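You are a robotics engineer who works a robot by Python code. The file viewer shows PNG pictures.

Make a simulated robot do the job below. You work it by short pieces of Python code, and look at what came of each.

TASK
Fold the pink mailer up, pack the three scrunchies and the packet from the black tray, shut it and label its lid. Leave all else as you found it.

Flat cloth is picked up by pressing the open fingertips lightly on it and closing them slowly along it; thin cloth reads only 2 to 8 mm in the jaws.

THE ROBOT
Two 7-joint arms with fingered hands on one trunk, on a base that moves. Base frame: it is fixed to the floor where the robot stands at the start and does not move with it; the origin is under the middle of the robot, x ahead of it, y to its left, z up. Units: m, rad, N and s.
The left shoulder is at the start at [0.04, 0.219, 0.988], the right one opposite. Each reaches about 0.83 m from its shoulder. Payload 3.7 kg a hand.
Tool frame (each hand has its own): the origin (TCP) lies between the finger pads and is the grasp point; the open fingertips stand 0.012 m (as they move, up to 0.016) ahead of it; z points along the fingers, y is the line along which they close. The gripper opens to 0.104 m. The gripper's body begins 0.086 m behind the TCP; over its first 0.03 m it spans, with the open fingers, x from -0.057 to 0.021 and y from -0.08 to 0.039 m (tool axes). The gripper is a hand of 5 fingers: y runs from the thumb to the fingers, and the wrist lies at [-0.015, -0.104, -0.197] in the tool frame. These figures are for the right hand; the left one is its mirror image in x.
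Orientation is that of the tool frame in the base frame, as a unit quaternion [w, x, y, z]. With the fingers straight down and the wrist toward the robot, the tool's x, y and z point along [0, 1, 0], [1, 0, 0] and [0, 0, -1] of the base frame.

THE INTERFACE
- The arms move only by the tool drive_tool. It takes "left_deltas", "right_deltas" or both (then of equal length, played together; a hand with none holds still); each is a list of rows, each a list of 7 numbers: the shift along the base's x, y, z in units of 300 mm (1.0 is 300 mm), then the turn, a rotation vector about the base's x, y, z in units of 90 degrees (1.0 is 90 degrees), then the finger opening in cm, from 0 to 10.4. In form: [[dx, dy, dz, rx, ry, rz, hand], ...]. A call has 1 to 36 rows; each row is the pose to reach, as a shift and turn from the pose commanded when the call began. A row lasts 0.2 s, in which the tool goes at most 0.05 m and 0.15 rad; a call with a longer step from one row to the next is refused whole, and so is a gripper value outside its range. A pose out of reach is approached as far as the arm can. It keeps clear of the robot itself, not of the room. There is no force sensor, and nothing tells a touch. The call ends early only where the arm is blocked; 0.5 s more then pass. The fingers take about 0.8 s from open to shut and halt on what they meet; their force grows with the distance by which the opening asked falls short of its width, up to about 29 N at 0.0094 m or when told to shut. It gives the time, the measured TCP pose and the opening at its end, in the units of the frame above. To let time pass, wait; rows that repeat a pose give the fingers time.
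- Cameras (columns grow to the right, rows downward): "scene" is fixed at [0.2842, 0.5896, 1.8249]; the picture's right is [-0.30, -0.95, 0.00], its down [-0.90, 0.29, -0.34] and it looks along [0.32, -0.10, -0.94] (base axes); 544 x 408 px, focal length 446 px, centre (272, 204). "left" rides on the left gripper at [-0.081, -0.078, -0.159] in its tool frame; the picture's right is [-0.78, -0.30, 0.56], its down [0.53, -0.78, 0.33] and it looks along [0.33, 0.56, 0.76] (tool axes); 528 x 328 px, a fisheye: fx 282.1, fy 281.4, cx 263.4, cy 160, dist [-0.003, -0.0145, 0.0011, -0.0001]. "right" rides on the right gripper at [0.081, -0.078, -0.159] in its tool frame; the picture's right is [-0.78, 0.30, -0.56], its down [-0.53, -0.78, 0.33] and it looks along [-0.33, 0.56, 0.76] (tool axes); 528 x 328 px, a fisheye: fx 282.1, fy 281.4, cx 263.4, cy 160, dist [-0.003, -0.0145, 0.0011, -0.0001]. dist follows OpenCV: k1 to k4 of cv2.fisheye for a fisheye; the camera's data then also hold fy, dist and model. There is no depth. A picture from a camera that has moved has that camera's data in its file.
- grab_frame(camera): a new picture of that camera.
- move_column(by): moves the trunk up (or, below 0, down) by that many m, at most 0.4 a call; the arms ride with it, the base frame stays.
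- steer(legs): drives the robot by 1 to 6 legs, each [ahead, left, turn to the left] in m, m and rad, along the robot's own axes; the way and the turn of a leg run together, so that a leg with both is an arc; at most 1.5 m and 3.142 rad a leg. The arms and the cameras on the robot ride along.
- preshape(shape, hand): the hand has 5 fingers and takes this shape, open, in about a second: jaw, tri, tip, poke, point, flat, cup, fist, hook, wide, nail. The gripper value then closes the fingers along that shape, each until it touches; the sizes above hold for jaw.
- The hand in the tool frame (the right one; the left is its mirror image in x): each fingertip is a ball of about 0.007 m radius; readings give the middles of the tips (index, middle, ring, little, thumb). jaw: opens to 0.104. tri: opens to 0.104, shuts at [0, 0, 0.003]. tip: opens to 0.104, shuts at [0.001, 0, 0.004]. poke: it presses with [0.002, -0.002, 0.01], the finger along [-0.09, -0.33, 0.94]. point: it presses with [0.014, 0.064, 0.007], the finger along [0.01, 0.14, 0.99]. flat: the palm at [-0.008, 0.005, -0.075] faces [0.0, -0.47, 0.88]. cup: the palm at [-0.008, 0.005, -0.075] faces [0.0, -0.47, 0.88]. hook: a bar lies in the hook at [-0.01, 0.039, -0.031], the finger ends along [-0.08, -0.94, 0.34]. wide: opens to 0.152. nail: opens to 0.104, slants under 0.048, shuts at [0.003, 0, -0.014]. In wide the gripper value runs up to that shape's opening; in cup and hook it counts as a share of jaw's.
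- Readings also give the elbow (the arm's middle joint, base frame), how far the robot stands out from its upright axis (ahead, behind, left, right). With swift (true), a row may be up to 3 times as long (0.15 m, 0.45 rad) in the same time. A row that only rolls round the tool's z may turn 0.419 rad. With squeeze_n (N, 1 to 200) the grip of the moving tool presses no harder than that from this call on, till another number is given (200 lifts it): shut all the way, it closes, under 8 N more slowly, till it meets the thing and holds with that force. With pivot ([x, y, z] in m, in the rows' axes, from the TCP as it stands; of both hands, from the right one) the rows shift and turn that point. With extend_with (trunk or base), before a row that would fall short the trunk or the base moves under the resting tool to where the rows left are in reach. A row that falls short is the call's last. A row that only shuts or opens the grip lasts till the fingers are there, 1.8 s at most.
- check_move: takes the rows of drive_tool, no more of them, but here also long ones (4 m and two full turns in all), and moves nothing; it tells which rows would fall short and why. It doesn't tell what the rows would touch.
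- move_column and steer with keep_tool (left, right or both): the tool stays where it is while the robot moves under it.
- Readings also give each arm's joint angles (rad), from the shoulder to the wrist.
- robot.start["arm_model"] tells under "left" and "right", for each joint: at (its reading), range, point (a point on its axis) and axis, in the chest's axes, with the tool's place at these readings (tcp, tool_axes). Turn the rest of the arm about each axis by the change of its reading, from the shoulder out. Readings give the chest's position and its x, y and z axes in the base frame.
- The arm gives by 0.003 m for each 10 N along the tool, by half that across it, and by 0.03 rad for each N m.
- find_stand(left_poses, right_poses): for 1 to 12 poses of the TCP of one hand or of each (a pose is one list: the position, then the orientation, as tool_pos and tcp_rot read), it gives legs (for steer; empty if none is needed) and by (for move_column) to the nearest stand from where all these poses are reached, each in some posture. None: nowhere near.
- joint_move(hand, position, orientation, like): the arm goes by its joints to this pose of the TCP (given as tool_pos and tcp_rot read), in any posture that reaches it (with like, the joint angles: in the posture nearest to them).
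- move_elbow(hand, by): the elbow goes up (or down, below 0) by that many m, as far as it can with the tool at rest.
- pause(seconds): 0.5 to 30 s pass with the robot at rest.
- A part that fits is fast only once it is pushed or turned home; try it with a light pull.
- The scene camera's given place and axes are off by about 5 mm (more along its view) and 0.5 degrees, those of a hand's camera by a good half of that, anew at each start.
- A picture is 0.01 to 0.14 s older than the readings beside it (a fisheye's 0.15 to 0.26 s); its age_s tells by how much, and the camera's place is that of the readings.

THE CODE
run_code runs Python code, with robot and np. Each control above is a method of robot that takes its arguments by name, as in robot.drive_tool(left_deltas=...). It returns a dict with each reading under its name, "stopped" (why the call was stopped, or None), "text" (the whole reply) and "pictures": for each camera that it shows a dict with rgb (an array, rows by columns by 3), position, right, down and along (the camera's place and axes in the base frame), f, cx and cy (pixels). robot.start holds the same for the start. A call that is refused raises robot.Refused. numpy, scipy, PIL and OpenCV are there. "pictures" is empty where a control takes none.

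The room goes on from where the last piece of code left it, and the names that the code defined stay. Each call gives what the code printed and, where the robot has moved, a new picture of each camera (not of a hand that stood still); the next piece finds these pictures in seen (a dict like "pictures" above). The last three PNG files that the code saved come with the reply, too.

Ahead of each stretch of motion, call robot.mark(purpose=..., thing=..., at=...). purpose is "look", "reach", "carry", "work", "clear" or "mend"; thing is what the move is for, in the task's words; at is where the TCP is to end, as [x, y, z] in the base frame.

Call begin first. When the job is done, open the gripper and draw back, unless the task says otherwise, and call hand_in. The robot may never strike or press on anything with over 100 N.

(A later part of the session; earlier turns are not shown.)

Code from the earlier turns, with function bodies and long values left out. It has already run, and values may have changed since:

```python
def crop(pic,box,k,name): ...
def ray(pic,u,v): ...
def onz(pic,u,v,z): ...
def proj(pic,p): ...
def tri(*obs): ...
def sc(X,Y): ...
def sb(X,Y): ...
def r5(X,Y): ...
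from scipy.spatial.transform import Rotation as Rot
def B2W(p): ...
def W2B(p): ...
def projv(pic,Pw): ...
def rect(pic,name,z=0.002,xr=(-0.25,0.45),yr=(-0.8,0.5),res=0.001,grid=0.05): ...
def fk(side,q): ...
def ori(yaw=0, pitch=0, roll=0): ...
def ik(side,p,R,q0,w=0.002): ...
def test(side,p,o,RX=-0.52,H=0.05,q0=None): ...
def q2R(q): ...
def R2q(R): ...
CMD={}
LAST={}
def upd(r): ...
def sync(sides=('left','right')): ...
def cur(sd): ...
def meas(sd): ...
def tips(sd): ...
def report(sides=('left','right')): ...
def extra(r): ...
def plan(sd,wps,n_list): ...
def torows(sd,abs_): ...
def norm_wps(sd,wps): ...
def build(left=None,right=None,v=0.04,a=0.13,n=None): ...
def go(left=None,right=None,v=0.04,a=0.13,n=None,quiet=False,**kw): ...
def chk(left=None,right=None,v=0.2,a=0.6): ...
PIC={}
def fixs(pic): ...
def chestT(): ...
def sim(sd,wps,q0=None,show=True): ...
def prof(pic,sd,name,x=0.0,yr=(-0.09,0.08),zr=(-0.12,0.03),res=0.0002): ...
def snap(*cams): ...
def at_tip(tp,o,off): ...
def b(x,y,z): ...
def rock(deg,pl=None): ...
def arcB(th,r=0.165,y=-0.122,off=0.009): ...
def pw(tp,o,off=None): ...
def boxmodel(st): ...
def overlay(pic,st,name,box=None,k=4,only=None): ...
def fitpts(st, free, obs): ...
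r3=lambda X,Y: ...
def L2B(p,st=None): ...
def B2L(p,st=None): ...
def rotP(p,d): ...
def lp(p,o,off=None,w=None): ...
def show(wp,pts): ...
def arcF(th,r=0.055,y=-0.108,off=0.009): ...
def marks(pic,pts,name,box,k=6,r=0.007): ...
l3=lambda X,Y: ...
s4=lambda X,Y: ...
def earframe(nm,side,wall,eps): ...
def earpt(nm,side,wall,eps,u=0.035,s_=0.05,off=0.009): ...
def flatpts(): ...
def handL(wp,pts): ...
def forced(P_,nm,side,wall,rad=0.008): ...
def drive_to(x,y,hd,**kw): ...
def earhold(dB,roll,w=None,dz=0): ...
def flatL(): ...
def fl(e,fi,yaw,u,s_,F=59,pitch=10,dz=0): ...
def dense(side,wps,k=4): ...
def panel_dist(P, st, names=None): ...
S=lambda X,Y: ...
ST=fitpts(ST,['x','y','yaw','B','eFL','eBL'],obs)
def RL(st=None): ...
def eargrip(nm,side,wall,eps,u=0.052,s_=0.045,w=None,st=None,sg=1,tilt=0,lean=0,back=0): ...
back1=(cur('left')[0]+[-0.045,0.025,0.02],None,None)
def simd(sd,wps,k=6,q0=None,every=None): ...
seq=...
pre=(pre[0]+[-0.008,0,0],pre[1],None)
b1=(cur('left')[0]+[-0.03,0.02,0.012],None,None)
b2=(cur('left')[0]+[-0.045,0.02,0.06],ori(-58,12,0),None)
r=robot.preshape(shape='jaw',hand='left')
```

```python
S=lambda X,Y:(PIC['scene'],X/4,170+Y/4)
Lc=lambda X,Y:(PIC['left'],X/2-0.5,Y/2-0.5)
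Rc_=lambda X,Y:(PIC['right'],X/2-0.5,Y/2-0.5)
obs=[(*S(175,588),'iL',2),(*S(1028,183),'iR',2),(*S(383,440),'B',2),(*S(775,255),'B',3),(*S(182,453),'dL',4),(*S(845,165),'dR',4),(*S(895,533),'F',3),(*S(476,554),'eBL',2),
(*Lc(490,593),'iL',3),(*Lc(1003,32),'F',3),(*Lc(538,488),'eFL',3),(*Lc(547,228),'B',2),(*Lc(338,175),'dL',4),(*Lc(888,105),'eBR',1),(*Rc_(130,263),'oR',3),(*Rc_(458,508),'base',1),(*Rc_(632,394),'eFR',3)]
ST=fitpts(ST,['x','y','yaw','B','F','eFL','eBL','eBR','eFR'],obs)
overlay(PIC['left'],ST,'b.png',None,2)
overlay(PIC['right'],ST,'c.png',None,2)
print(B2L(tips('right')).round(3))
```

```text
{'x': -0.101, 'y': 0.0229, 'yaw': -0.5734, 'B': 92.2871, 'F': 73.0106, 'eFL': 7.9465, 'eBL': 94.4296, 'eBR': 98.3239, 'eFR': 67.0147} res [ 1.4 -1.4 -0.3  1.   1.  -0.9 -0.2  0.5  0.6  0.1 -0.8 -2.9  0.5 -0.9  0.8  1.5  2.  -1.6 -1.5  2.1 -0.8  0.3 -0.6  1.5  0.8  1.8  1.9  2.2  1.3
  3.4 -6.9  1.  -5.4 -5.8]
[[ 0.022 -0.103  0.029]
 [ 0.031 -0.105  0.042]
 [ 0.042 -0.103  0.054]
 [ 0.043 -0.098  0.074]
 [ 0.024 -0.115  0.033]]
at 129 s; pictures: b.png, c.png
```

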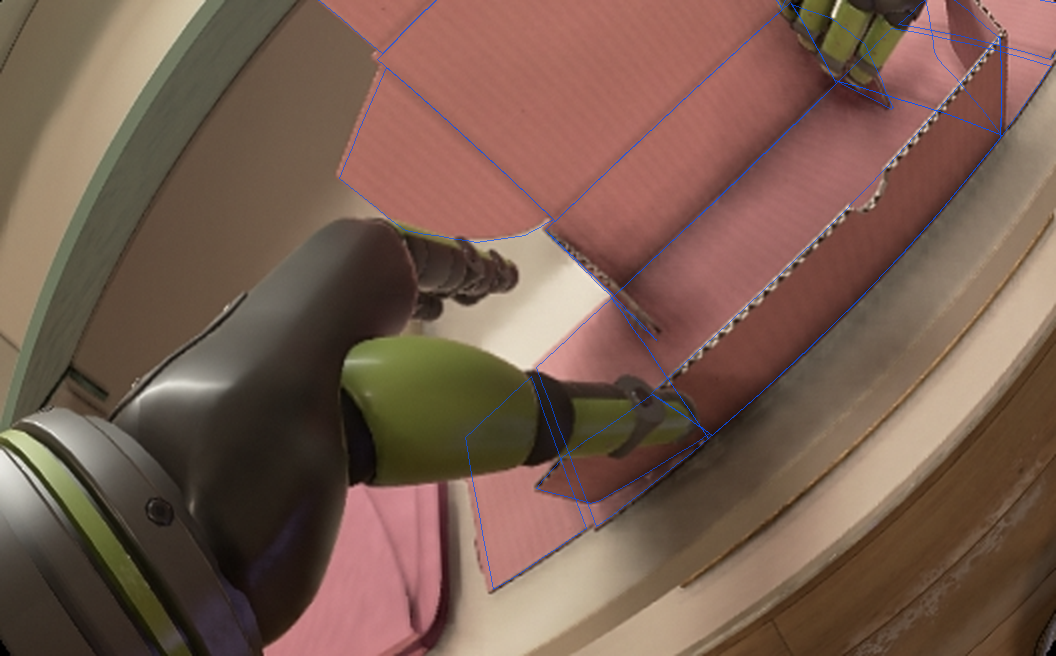

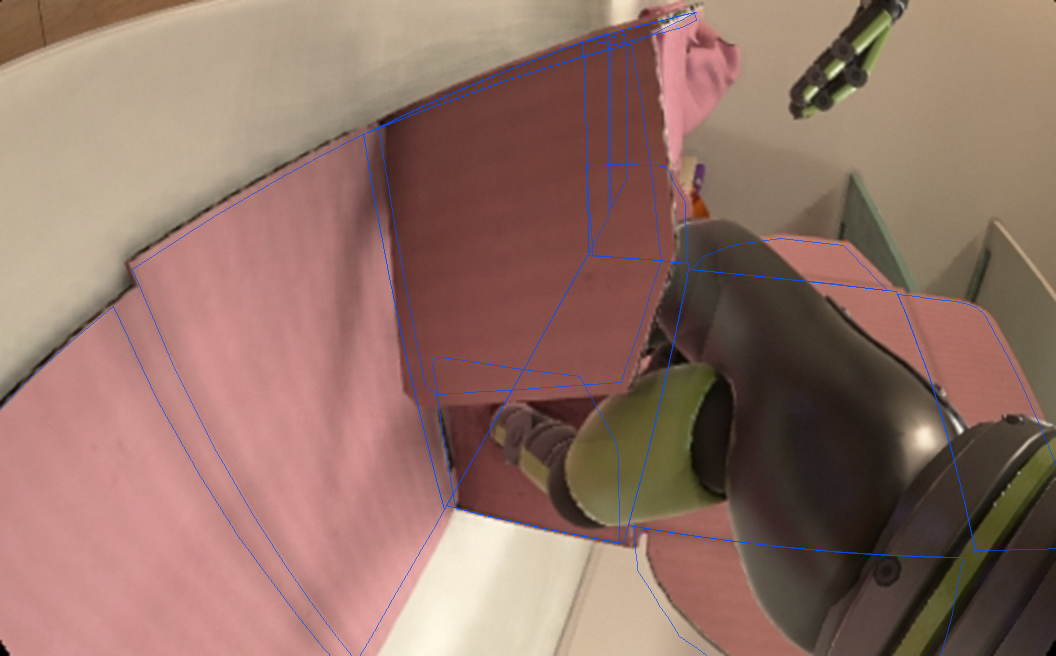

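```python
g1=eargrip('F','L',73,9,back=0.03,w=5.0);g2=eargrip('F','L',73,9,w=3.0);g3=eargrip('F','L',73,9,w=0)
robot.mark(purpose='reach',thing='front-left ear of the pink mailer',at=list(map(float,B2W(g2[0]))))
r=go(left=[g1,g2,g3],v=[0.02,0.015,0.02],n=[3,2,1])
snap('scene','left')
print(B2L(tips('left')).round(3))
overlay(PIC['scene'],ST,'a.png',(0,170,300,408),4)
overlay(PIC['left'],ST,'b.png',None,2)
```

```text
>> left joints allow a turn about the tool's z of: [3.84, -1.396]
t 132.1 stopped None
left p [-0.1888  0.187   0.0517] err [-0.0016  0.0013 -0.0002] rot err [ 0.3 -0.2  0.2] w 0.0 q [ 0.71  1.07 -1.07  2.18  0.44 -0.82  0.79] elbow [-0.57  0.4   0.22]
[[-0.086  0.155  0.048]
 [-0.083  0.174  0.052]
 [-0.083  0.19   0.053]
 [-0.085  0.206  0.066]
 [-0.098  0.163  0.046]]
at 133 s; pictures: scene, left, a.png, b.png
```

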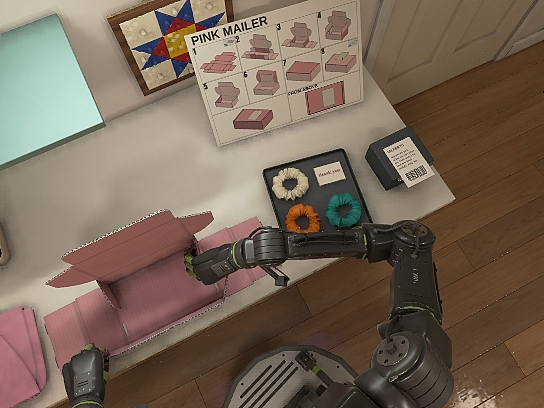

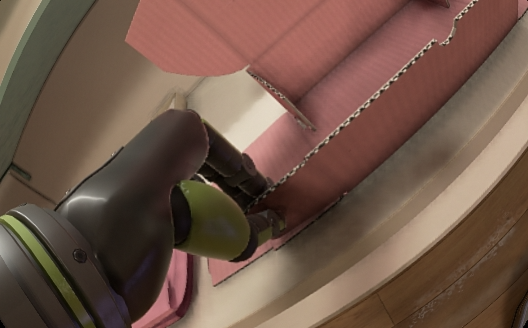

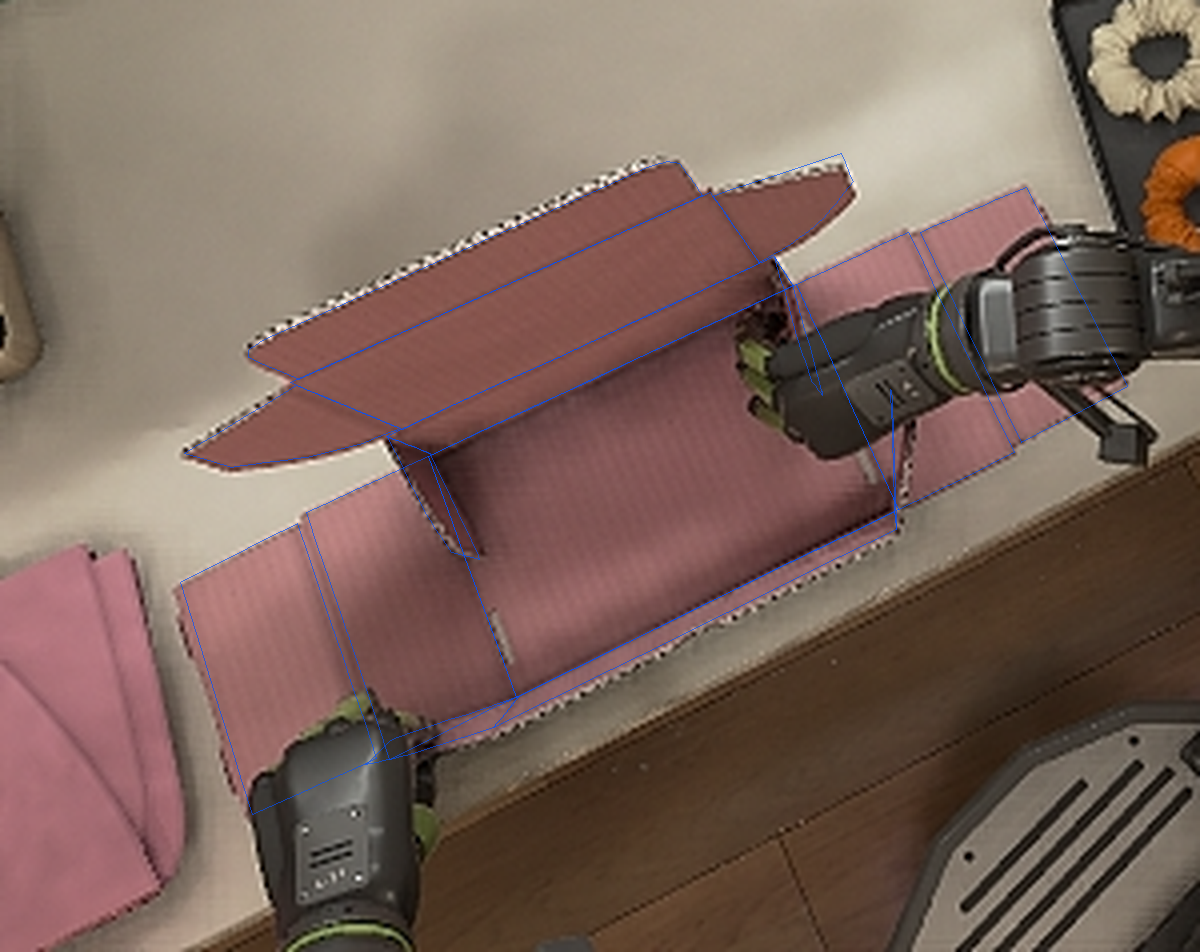

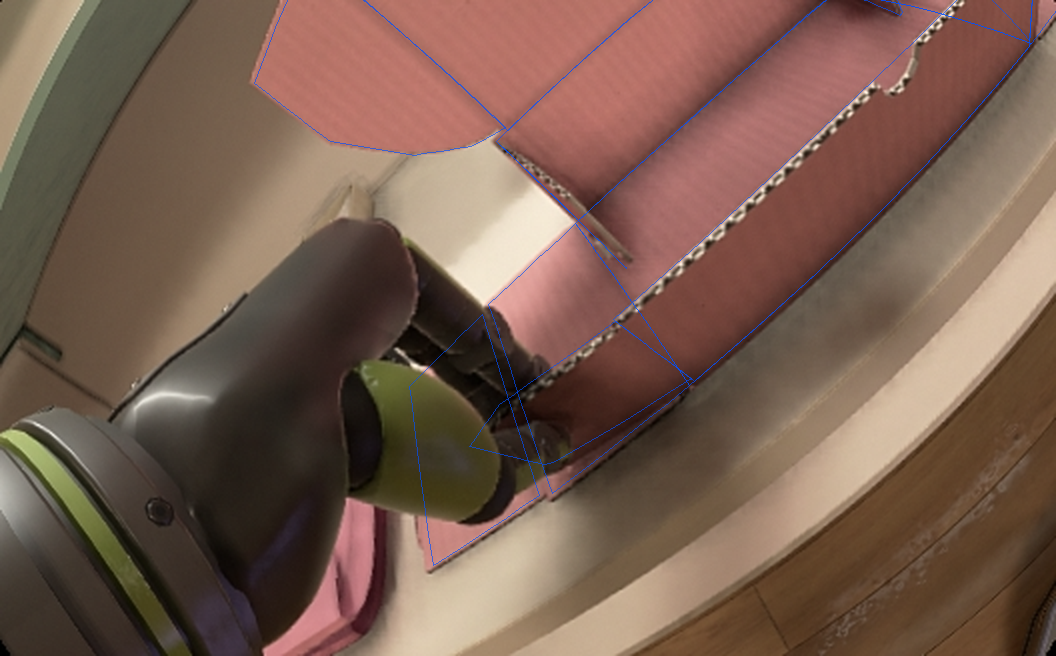

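```python
ft=np.array(LAST['left_fingertips']);PL=(ft[0]+ft[4])/2;print(PL)
def earturn(wall,eps,w=None,st=None,u=0.0485,s_=0.043):
    h,r,d,m=earframe('F','L',wall,eps);R=np.c_[np.cross(m,-r),m,-r]
    return (L2B(h+r*u+d*s_-R@PL,st),RL(st)@R,w)
print(earturn(70,4)[0],cur('left')[0])
robot.mark(purpose='work',thing='front-left ear of the pink mailer',at=list(map(float,B2W(earturn(72,126)[0]))))
r=go(left=[earturn(72,e) for e in (22,36,50,64,78,92)],v=0.02,a=0.125)
snap('scene','left')
ST.update(F=72,eFL=92)
print(B2L(tips('left')).round(3));report()
overlay(PIC['scene'],ST,'a.png',(0,170,300,408),4)
overlay(PIC['left'],ST,'b.png',None,2)
```

```text
[-0.0044 -0.003   0.0034]
[-0.1877  0.1879  0.0519] [-0.1872  0.1857  0.0519]
>> left joints allow a turn about the tool's z of: [2.443, -2.793]
t 135.4 stopped None
left p [-0.1477  0.1365  0.0656] err [-0.0003  0.0008  0.0006] rot err [ 0.1 -0.1 -0.1] w 0.0 q [ 1.23  0.78 -1.36  1.64  1.82 -1.03 -1.34] elbow [-0.45  0.37  0.27]
[[-0.052  0.11   0.06 ]
 [-0.035  0.11   0.066]
 [-0.021  0.111  0.074]
 [-0.011  0.11   0.091]
 [-0.048  0.122  0.063]]
t 135.4 stopped None
left p [-0.1477  0.1365  0.0656] err [-0.0003  0.0008  0.0006] rot err [ 0.1 -0.1 -0.1] w 0.0 q [ 1.23  0.78 -1.36  1.64  1.82 -1.03 -1.34] elbow [-0.45  0.37  0.27]
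right p [-0.077  -0.0885  0.0351] err [ 0.002  -0.0007  0.0056] rot err [ 0.4 -0.4 -0. ] w 0.006 q [ 0.5   0.84 -0.82  2.03  0.87 -0.74 -0.94] elbow [-0.28 -0.49  0.16]
at 135 s; pictures: scene, left, a.png, b.png
```

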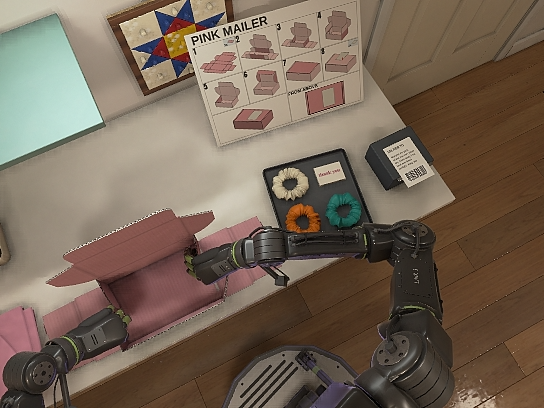

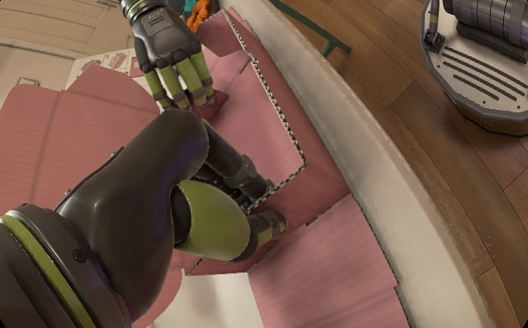

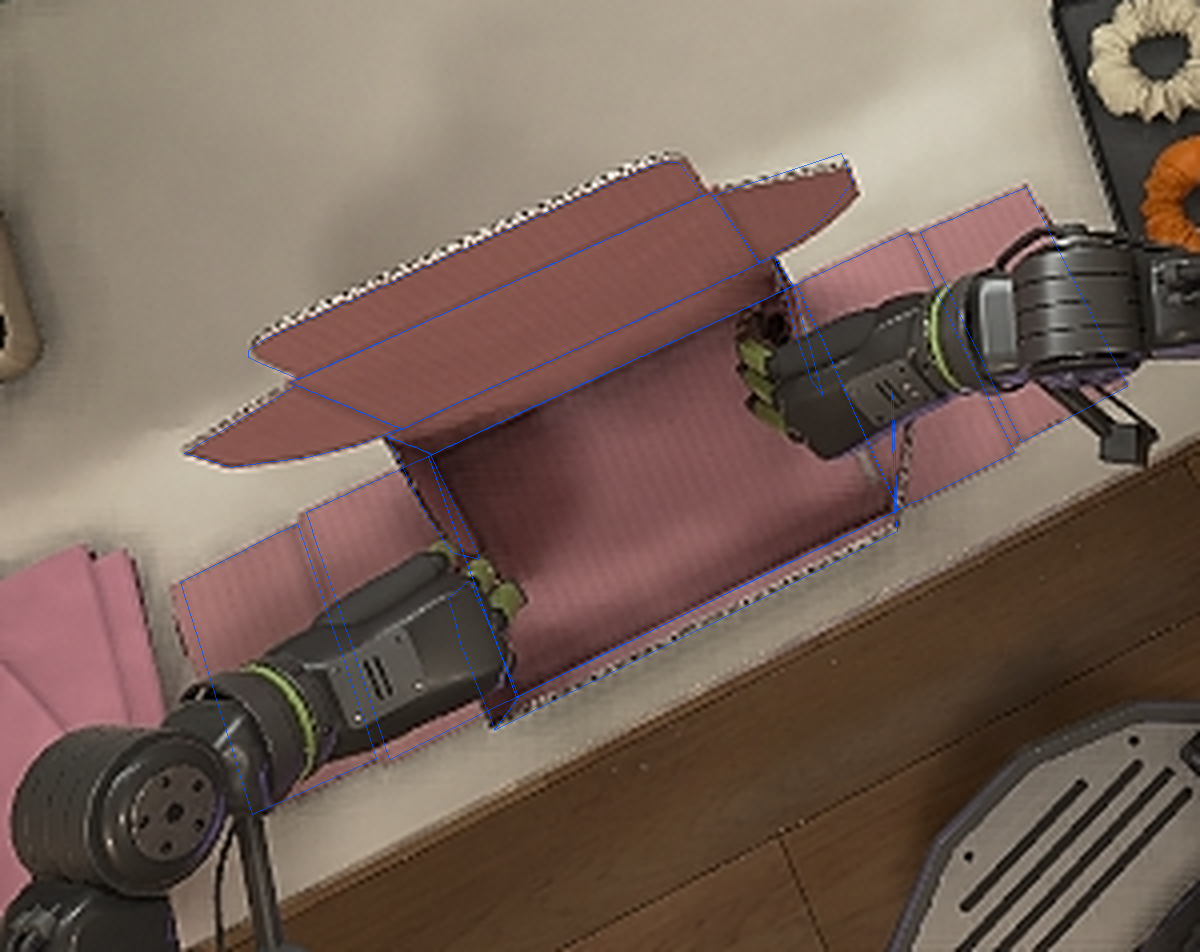

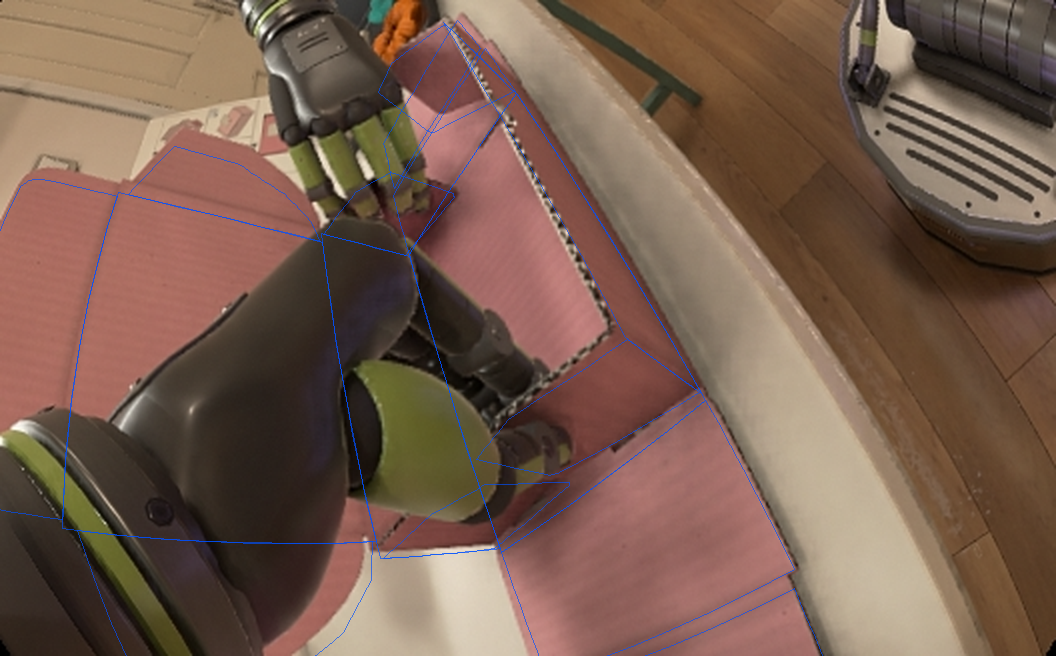

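```python
r=go(left=[earturn(72,e) for e in (105,118,130,130,110,88)],v=0.025,a=0.14)
snap('scene','left');ST['eFL']=88
report();print(B2L(tips('left')).round(3),B2L(tips('right')).round(3),LAST['right_fingertips'])
overlay(PIC['scene'],ST,'a.png',(0,170,300,408),4)
PR=np.array([0.003,0.0015,0.003])
def earholdR(Bw,eps=92,st=None,w=None,u=0.030,s_=0.0535,dz=0):
    st=ST if st is None else st
    h,r,d,m=earframe('B','R',Bw,eps);R=ori(90+(eps-92),0,-44+(92.3-Bw))
    return (L2B(h+r*u+d*s_-R@PR+[0,0,dz],st),RL(st)@R,w)
print(earholdR(92.3,98)[0],meas('right')[0],earholdR(80)[0])
print(LAST['stands out'],LAST['robot x, y, heading'],LAST['trunk travel left (down, up)'])
```

```text
>> left joints allow a turn about the tool's z of: [2.443, -2.967]
t 138.5 stopped None
left p [-0.1465  0.1394  0.0648] err [ 0.0007  0.0004 -0.0002] rot err [ 0.1 -0.1 -0.3] w 0.0 q [ 1.21  0.8  -1.35  1.66  1.81 -1.   -1.29] elbow [-0.46  0.37  0.27]
t 138.5 stopped None
left p [-0.1465  0.1394  0.0648] err [ 0.0007  0.0004 -0.0002] rot err [ 0.1 -0.1 -0.3] w 0.0 q [ 1.21  0.8  -1.35  1.66  1.81 -1.   -1.29] elbow [-0.46  0.37  0.27]
right p [-0.0767 -0.0887  0.0349] err [ 0.0023 -0.0008  0.0054] rot err [ 0.4 -0.4 -0. ] w 0.0062 q [ 0.5   0.84 -0.82  2.03  0.87 -0.74 -0.94] elbow [-0.29 -0.49  0.16]
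[[-0.05   0.113  0.059]
 [-0.034  0.113  0.065]
 [-0.02   0.116  0.074]
 [-0.009  0.115  0.09 ]
 [-0.047  0.124  0.061]] [[ 0.022 -0.103  0.029]
 [ 0.031 -0.104  0.042]
 [ 0.042 -0.105  0.054]
 [ 0.043 -0.097  0.074]
 [ 0.025 -0.115  0.031]] [[0.0046, 0.0091, 0.0039], [-0.0103, 0.0051, 0.0002], [-0.0262, 0.001, -0.0016], [-0.0427, 0.0075, -0.0133], [0.0042, -0.0034, 0.0013]]
[-0.0795 -0.0884  0.0331] [-0.0767 -0.0887  0.0349] [-0.0721 -0.094   0.044 ]
[0.531, 0.377, 0.505, 0.522] [0.0722, 0.5739, 0.469] [-0.343, 0.129]
at 138 s; pictures: scene, left, a.png
```

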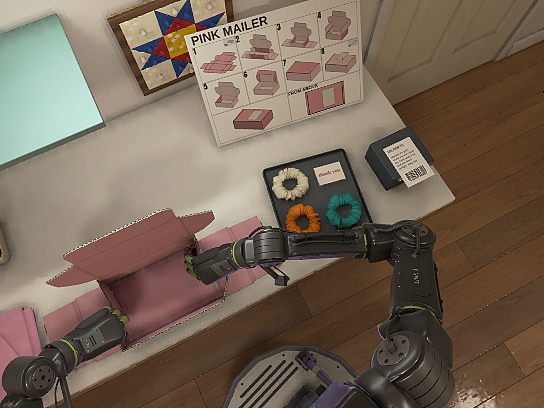

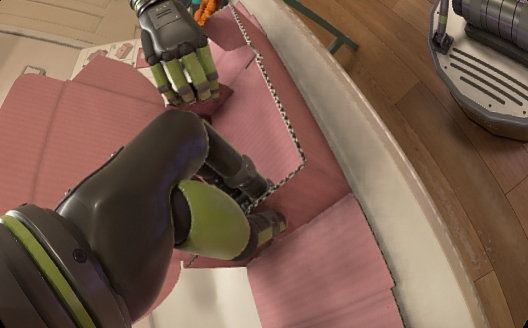

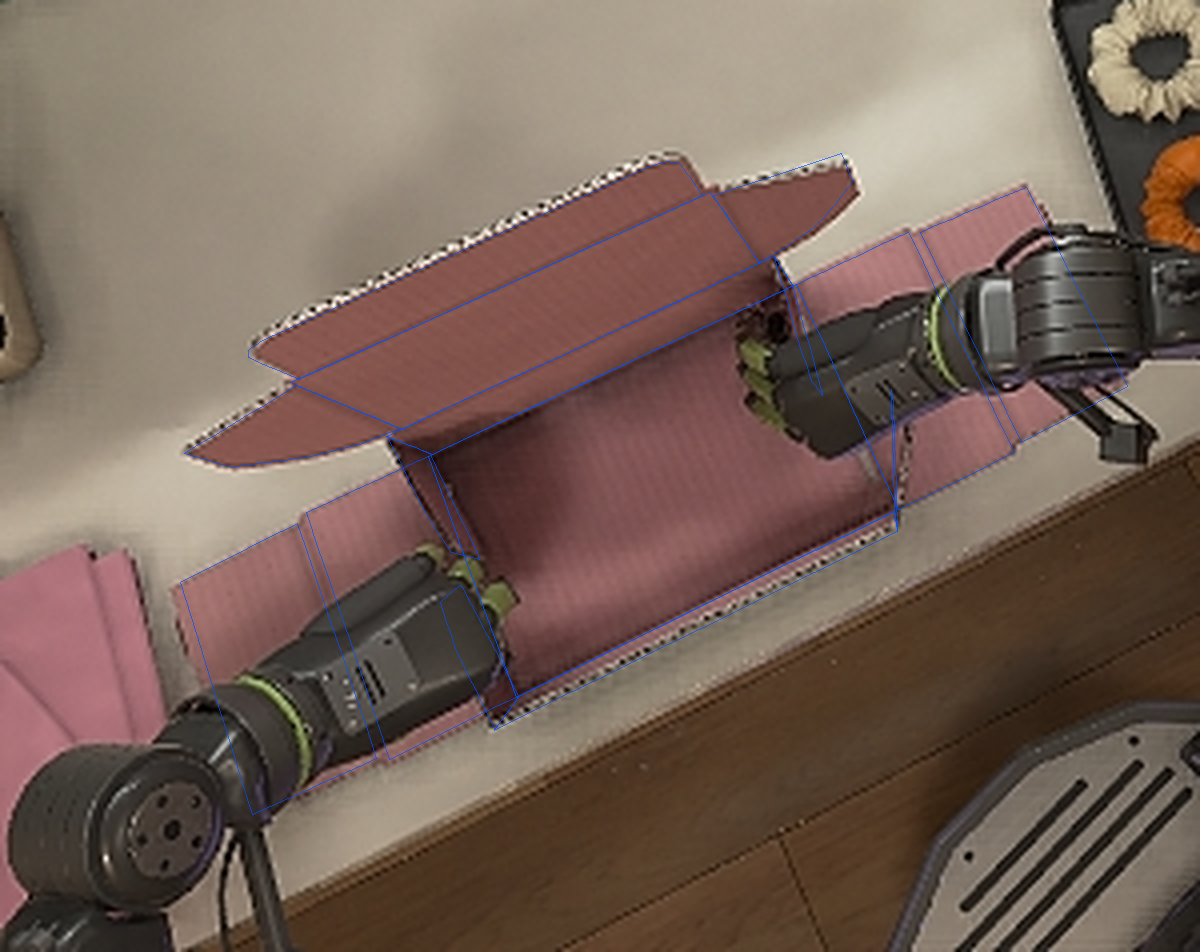

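```python
tg=earholdR(81)
robot.mark(purpose='work',thing='back wall of the pink mailer',at=list(map(float,B2W(tg[0]))))
r=go(right=[tg],v=0.005,a=0.1)
ST['B']=81;ST['eBR']=92;ST['eBL']=70
snap('scene','left');overlay(PIC['scene'],ST,'a.png',(0,170,300,408),4);overlay(PIC['left'],ST,'b.png',None,2)
print(B2L(tips('right')).round(3))
```

```text
>> right joints allow a turn about the tool's z of: [1.571, -3.84]
t 139.8 stopped None
right p [-0.0721 -0.0942  0.0442] err [ 0.0008 -0.0002  0.0011] rot err [-0.1  0.3  0. ] w 0.0062 q [ 0.53  0.71 -0.73  2.06  0.68 -1.09 -0.5 ] elbow [-0.28 -0.46  0.14]
[[ 0.029 -0.107  0.04 ]
 [ 0.039 -0.112  0.05 ]
 [ 0.051 -0.114  0.059]
 [ 0.059 -0.109  0.078]
 [ 0.027 -0.12   0.041]]
at 140 s; pictures: scene, right, a.png, b.png
```

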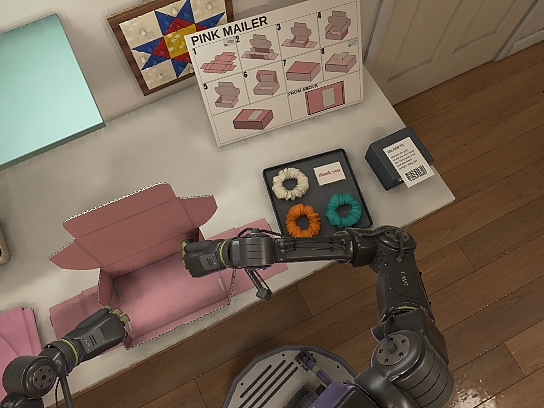

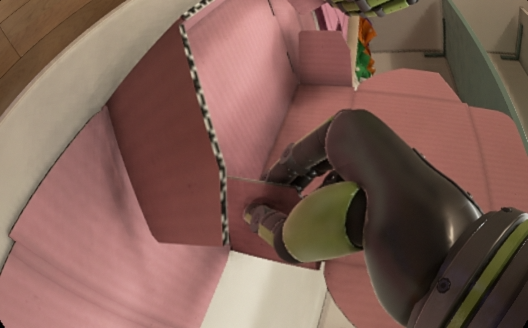

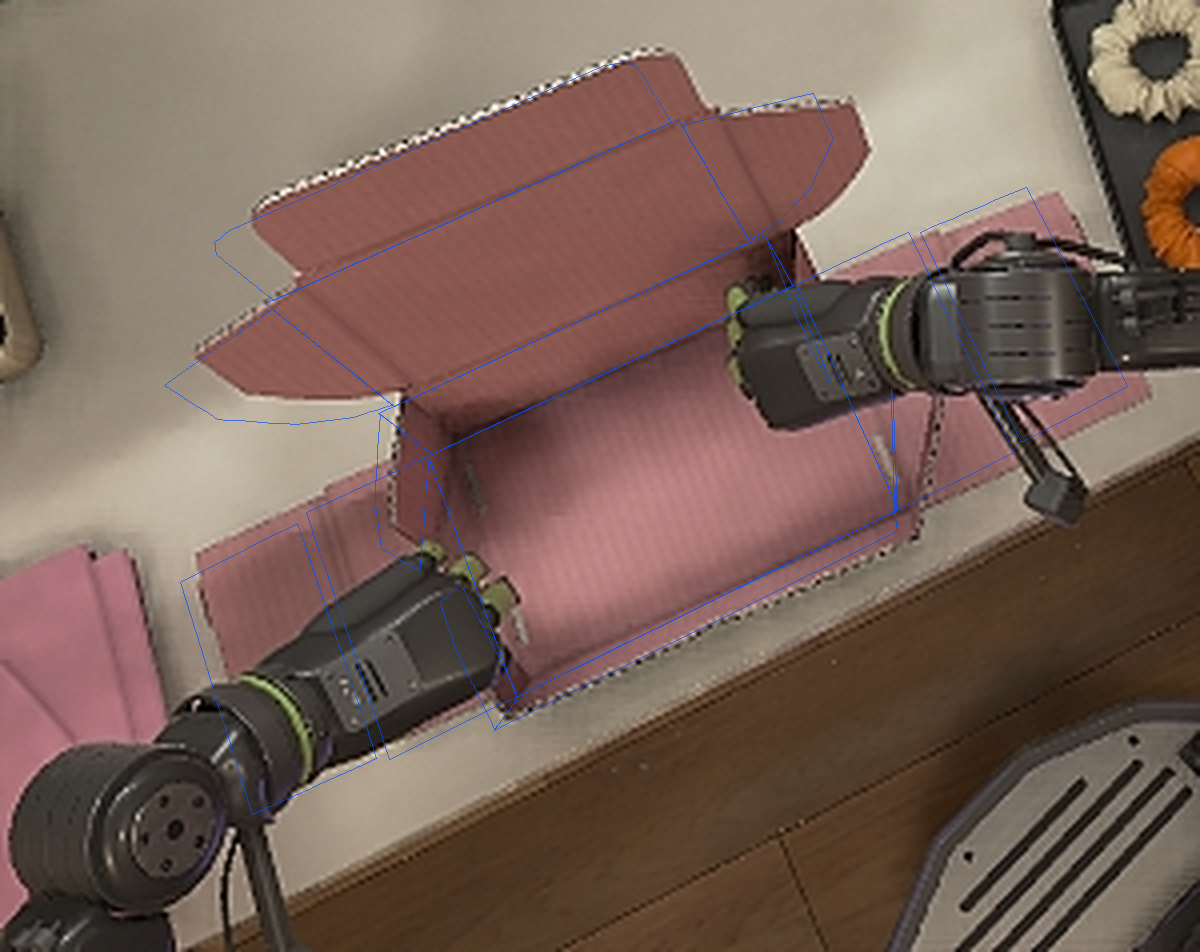

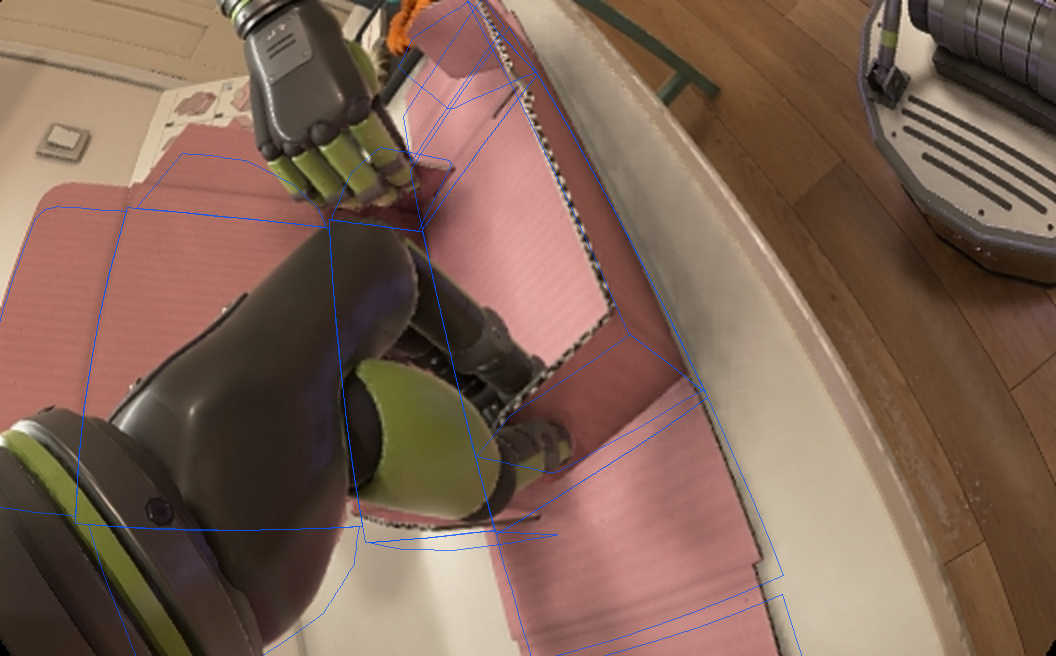

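```python
S=lambda X,Y:(PIC['scene'],X/4,170+Y/4)
snap('right')
obs=[(*S(195,553),'iL',2),(*S(1060,192),'iR',2),(*S(1152,395),'iR',3),(*S(400,392),'B',2),(*S(797,229),'B',3),(*S(195,355),'dL',4),(*S(853,102),'dR',4),(*S(917,539),'F',3),(*S(505,715),'F',2),(*S(392,522),'eBL',3),
(*Lc(760,562),'oL',3),(*Lc(613,316),'F',2),(*Lc(453,168),'eBR',3)]
ST=fitpts(ST,['x','y','yaw','B','lid','F','eBL','eBR'],obs)
overlay(PIC['scene'],ST,'a.png',(0,170,300,408),4);overlay(PIC['left'],ST,'b.png',None,2);overlay(PIC['right'],ST,'c.png',None,2)
print(B2L(tips('right')).round(3),B2L(tips('left')).round(3))
```

```text
{'x': -0.0973, 'y': 0.0102, 'yaw': -2.9492, 'B': 102.7357, 'lid': -33.8353, 'F': 67.7501, 'eBL': 50.2001, 'eBR': 117.7223} res [  1.1  -1.6  -1.5  -1.2  -1.2  -1.2   4.2  10.1   2.9   9.8   1.4   1.3  -0.8  -1.4  -0.2  -0.9   0.8   0.4  -2.5   8.6  -5.8   1.1   0.6   0.9
 -13.1  -3.2]
[[ 0.029 -0.093  0.04 ]
 [ 0.039 -0.097  0.05 ]
 [ 0.051 -0.1    0.059]
 [ 0.059 -0.094  0.078]
 [ 0.028 -0.106  0.041]] [[-0.058  0.121  0.057]
 [-0.044  0.124  0.065]
 [-0.03   0.13   0.074]
 [-0.018  0.127  0.09 ]
 [-0.056  0.134  0.061]]
at 140 s; pictures: a.png, b.png, c.png
```

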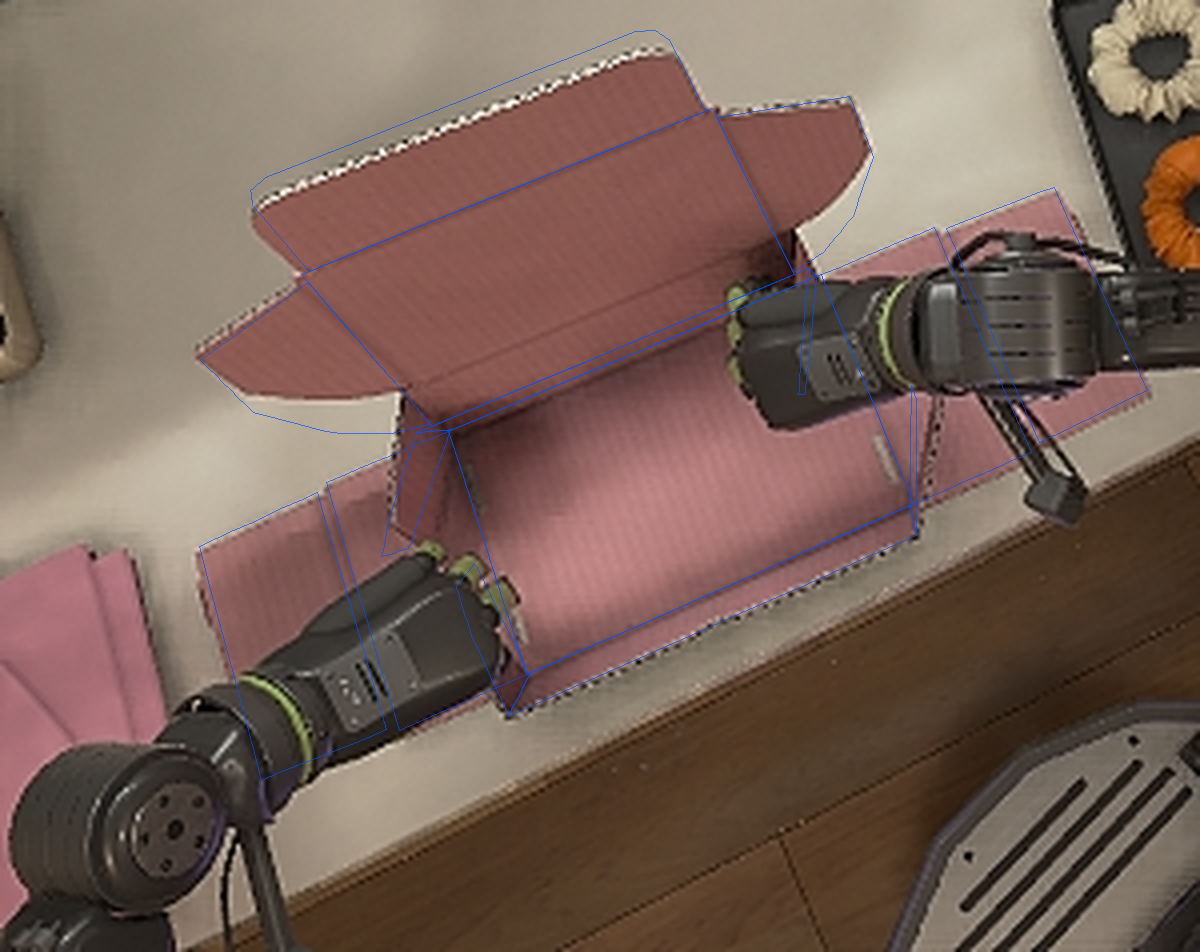

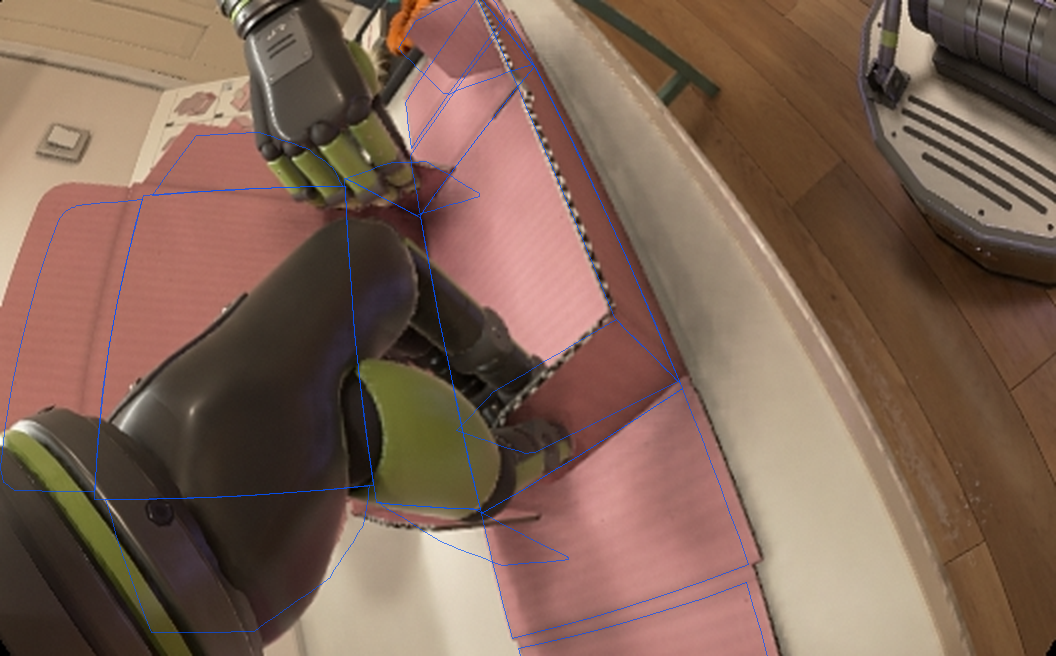

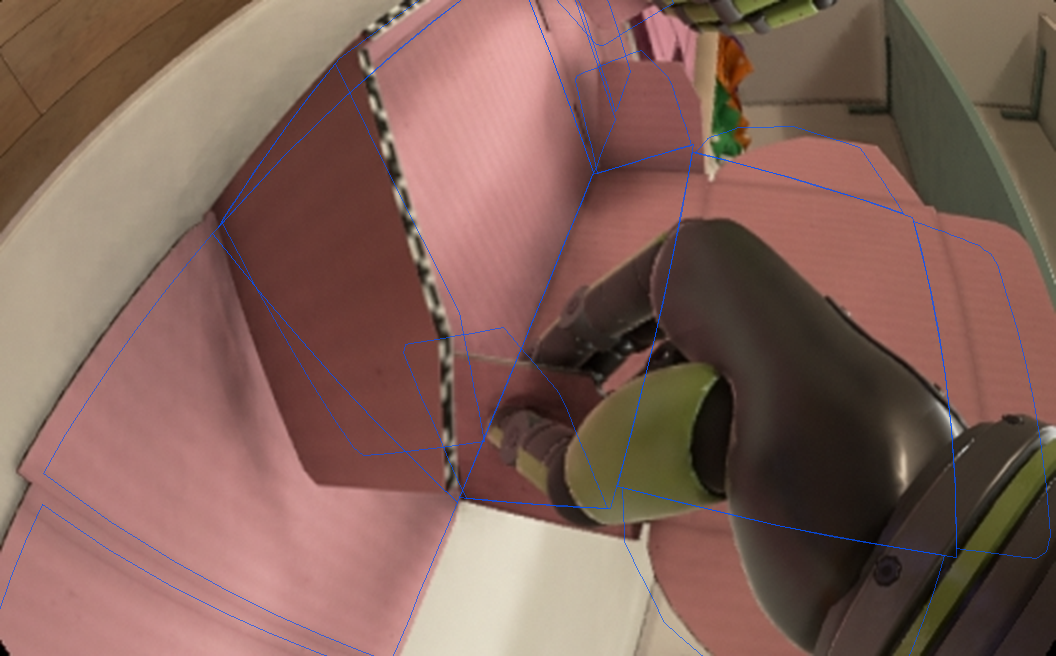

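```python
ST.update(B=81,lid=0,eBL=65,eBR=105)
obs2=obs[:-1]+[(*Rc_(603,60),'eBL',2),(*Rc_(683,62),'eBL',3),(*Rc_(312,484),'eFR',2),(*Rc_(452,492),'eFR',3),(*Rc_(363,37),'F',3)]
ST=fitpts(ST,['x','y','yaw','B','F','eBL','eFR'],obs2)
overlay(PIC['scene'],ST,'a.png',(0,170,300,408),4);overlay(PIC['right'],ST,'c.png',None,2)
print(B2L(tips('right')).round(3),B2L(tips('left')).round(3))
```

```text
{'x': -0.1004, 'y': 0.0115, 'yaw': -2.7665, 'B': 80.8582, 'F': 70.6688, 'eBL': 64.3757, 'eFR': 56.264} res [ 0.9  0.2 -1.6 -0.2 -1.2 -0.1  0.3  0.3 -1.6  0.3 -1.1  0.6 -2.2 -3.  -0.7 -1.1  0.2  0.5 -1.5  1.5 -1.3  0.5 -0.6  1.7 -1.8  1.9 -3.6  1.1  2.4
 -4.9 -9.1 -8.1 -6.3 10.4]
[[ 0.032 -0.094  0.04 ]
 [ 0.042 -0.099  0.05 ]
 [ 0.054 -0.101  0.059]
 [ 0.062 -0.096  0.078]
 [ 0.031 -0.108  0.041]] [[-0.054  0.12   0.057]
 [-0.04   0.123  0.065]
 [-0.027  0.129  0.074]
 [-0.014  0.126  0.09 ]
 [-0.053  0.133  0.061]]
at 140 s; pictures: a.png, c.png
```

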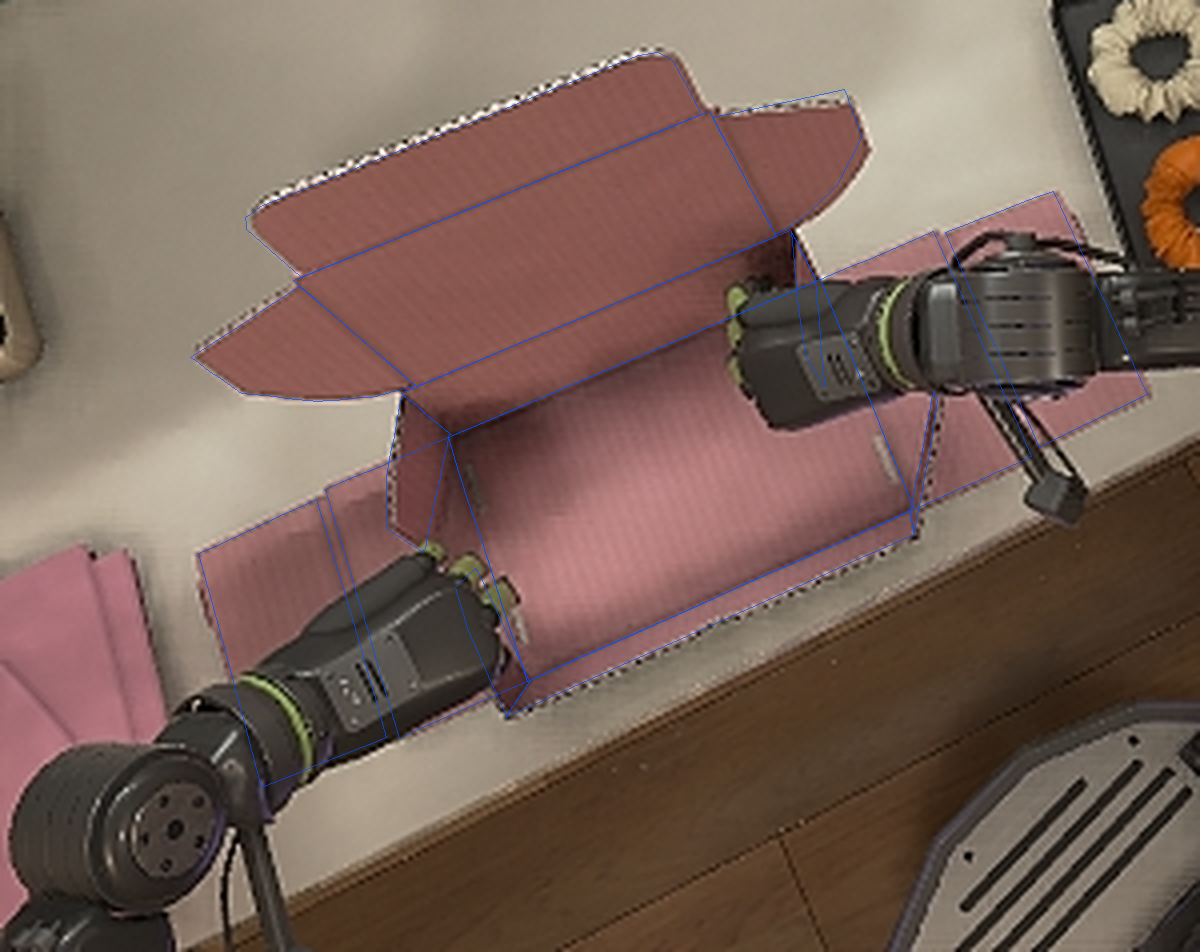

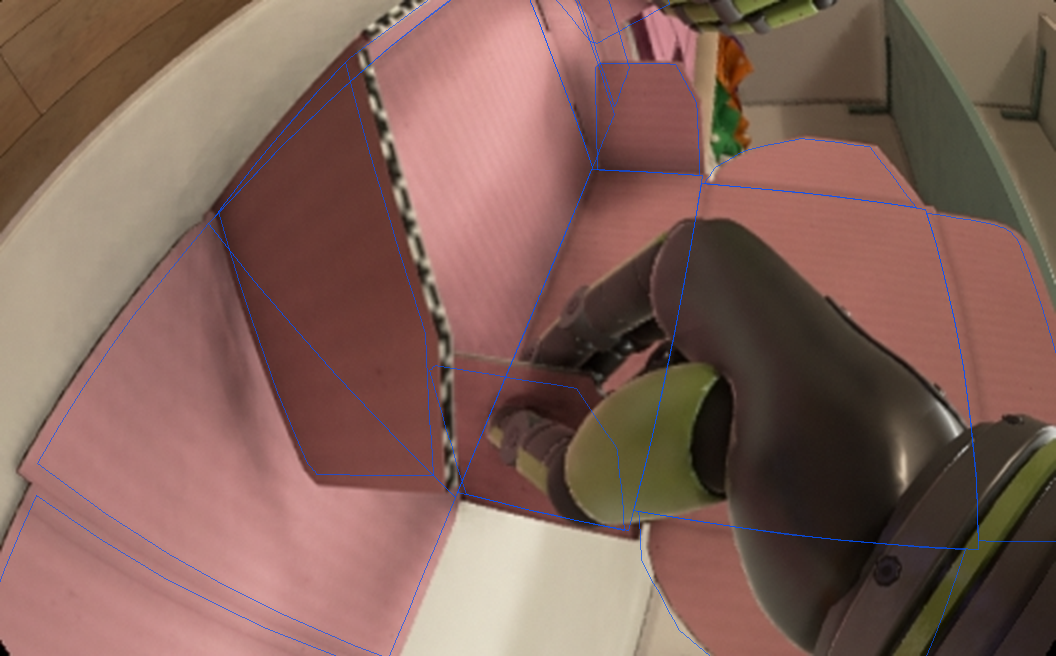

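```python
ST.update(eBR=107,eFL=76,eFR=57)
cmd0={k:list(v) for k,v in CMD.items()}
robot.mark(purpose='carry',thing='pink mailer, to the table edge for its side flaps',at=list(map(float,B2W(cur('left')[0]+[-0.093,0.01,0]))))
drive_to(-0.635,0.02,0,keep_tool='both')
report()
for sd in CMD: print(sd,W2B(CMD[sd][0])-W2B(cmd0[sd][0]),CMD[sd][2],cmd0[sd][2])
snap('scene');overlay(PIC['scene'],ST,'a.png',(0,170,300,408),4)
```

```text
None [-0.6356  0.0185] 0.411099399171666
t 144.0 stopped None
left p [-0.1481  0.1402  0.0648] err [0. 0. 0.] rot err [0. 0. 0.] w 0.0 q [ 1.24  0.87 -1.43  1.82  1.54 -0.81 -0.8 ] elbow [-0.39  0.47  0.28]
right p [-0.072  -0.0894  0.045 ] err [0. 0. 0.] rot err [0. 0. 0.] w 0.0064 q [ 0.77  0.61 -0.8   1.65  1.15 -1.   -1.09] elbow [-0.4  -0.37  0.16]
left [-0.0009  0.0012 -0.0002] 0.0 0.0
right [0.0009 0.0047 0.0019] 0.0 0.0
at 144 s; pictures: scene, right, a.png
```

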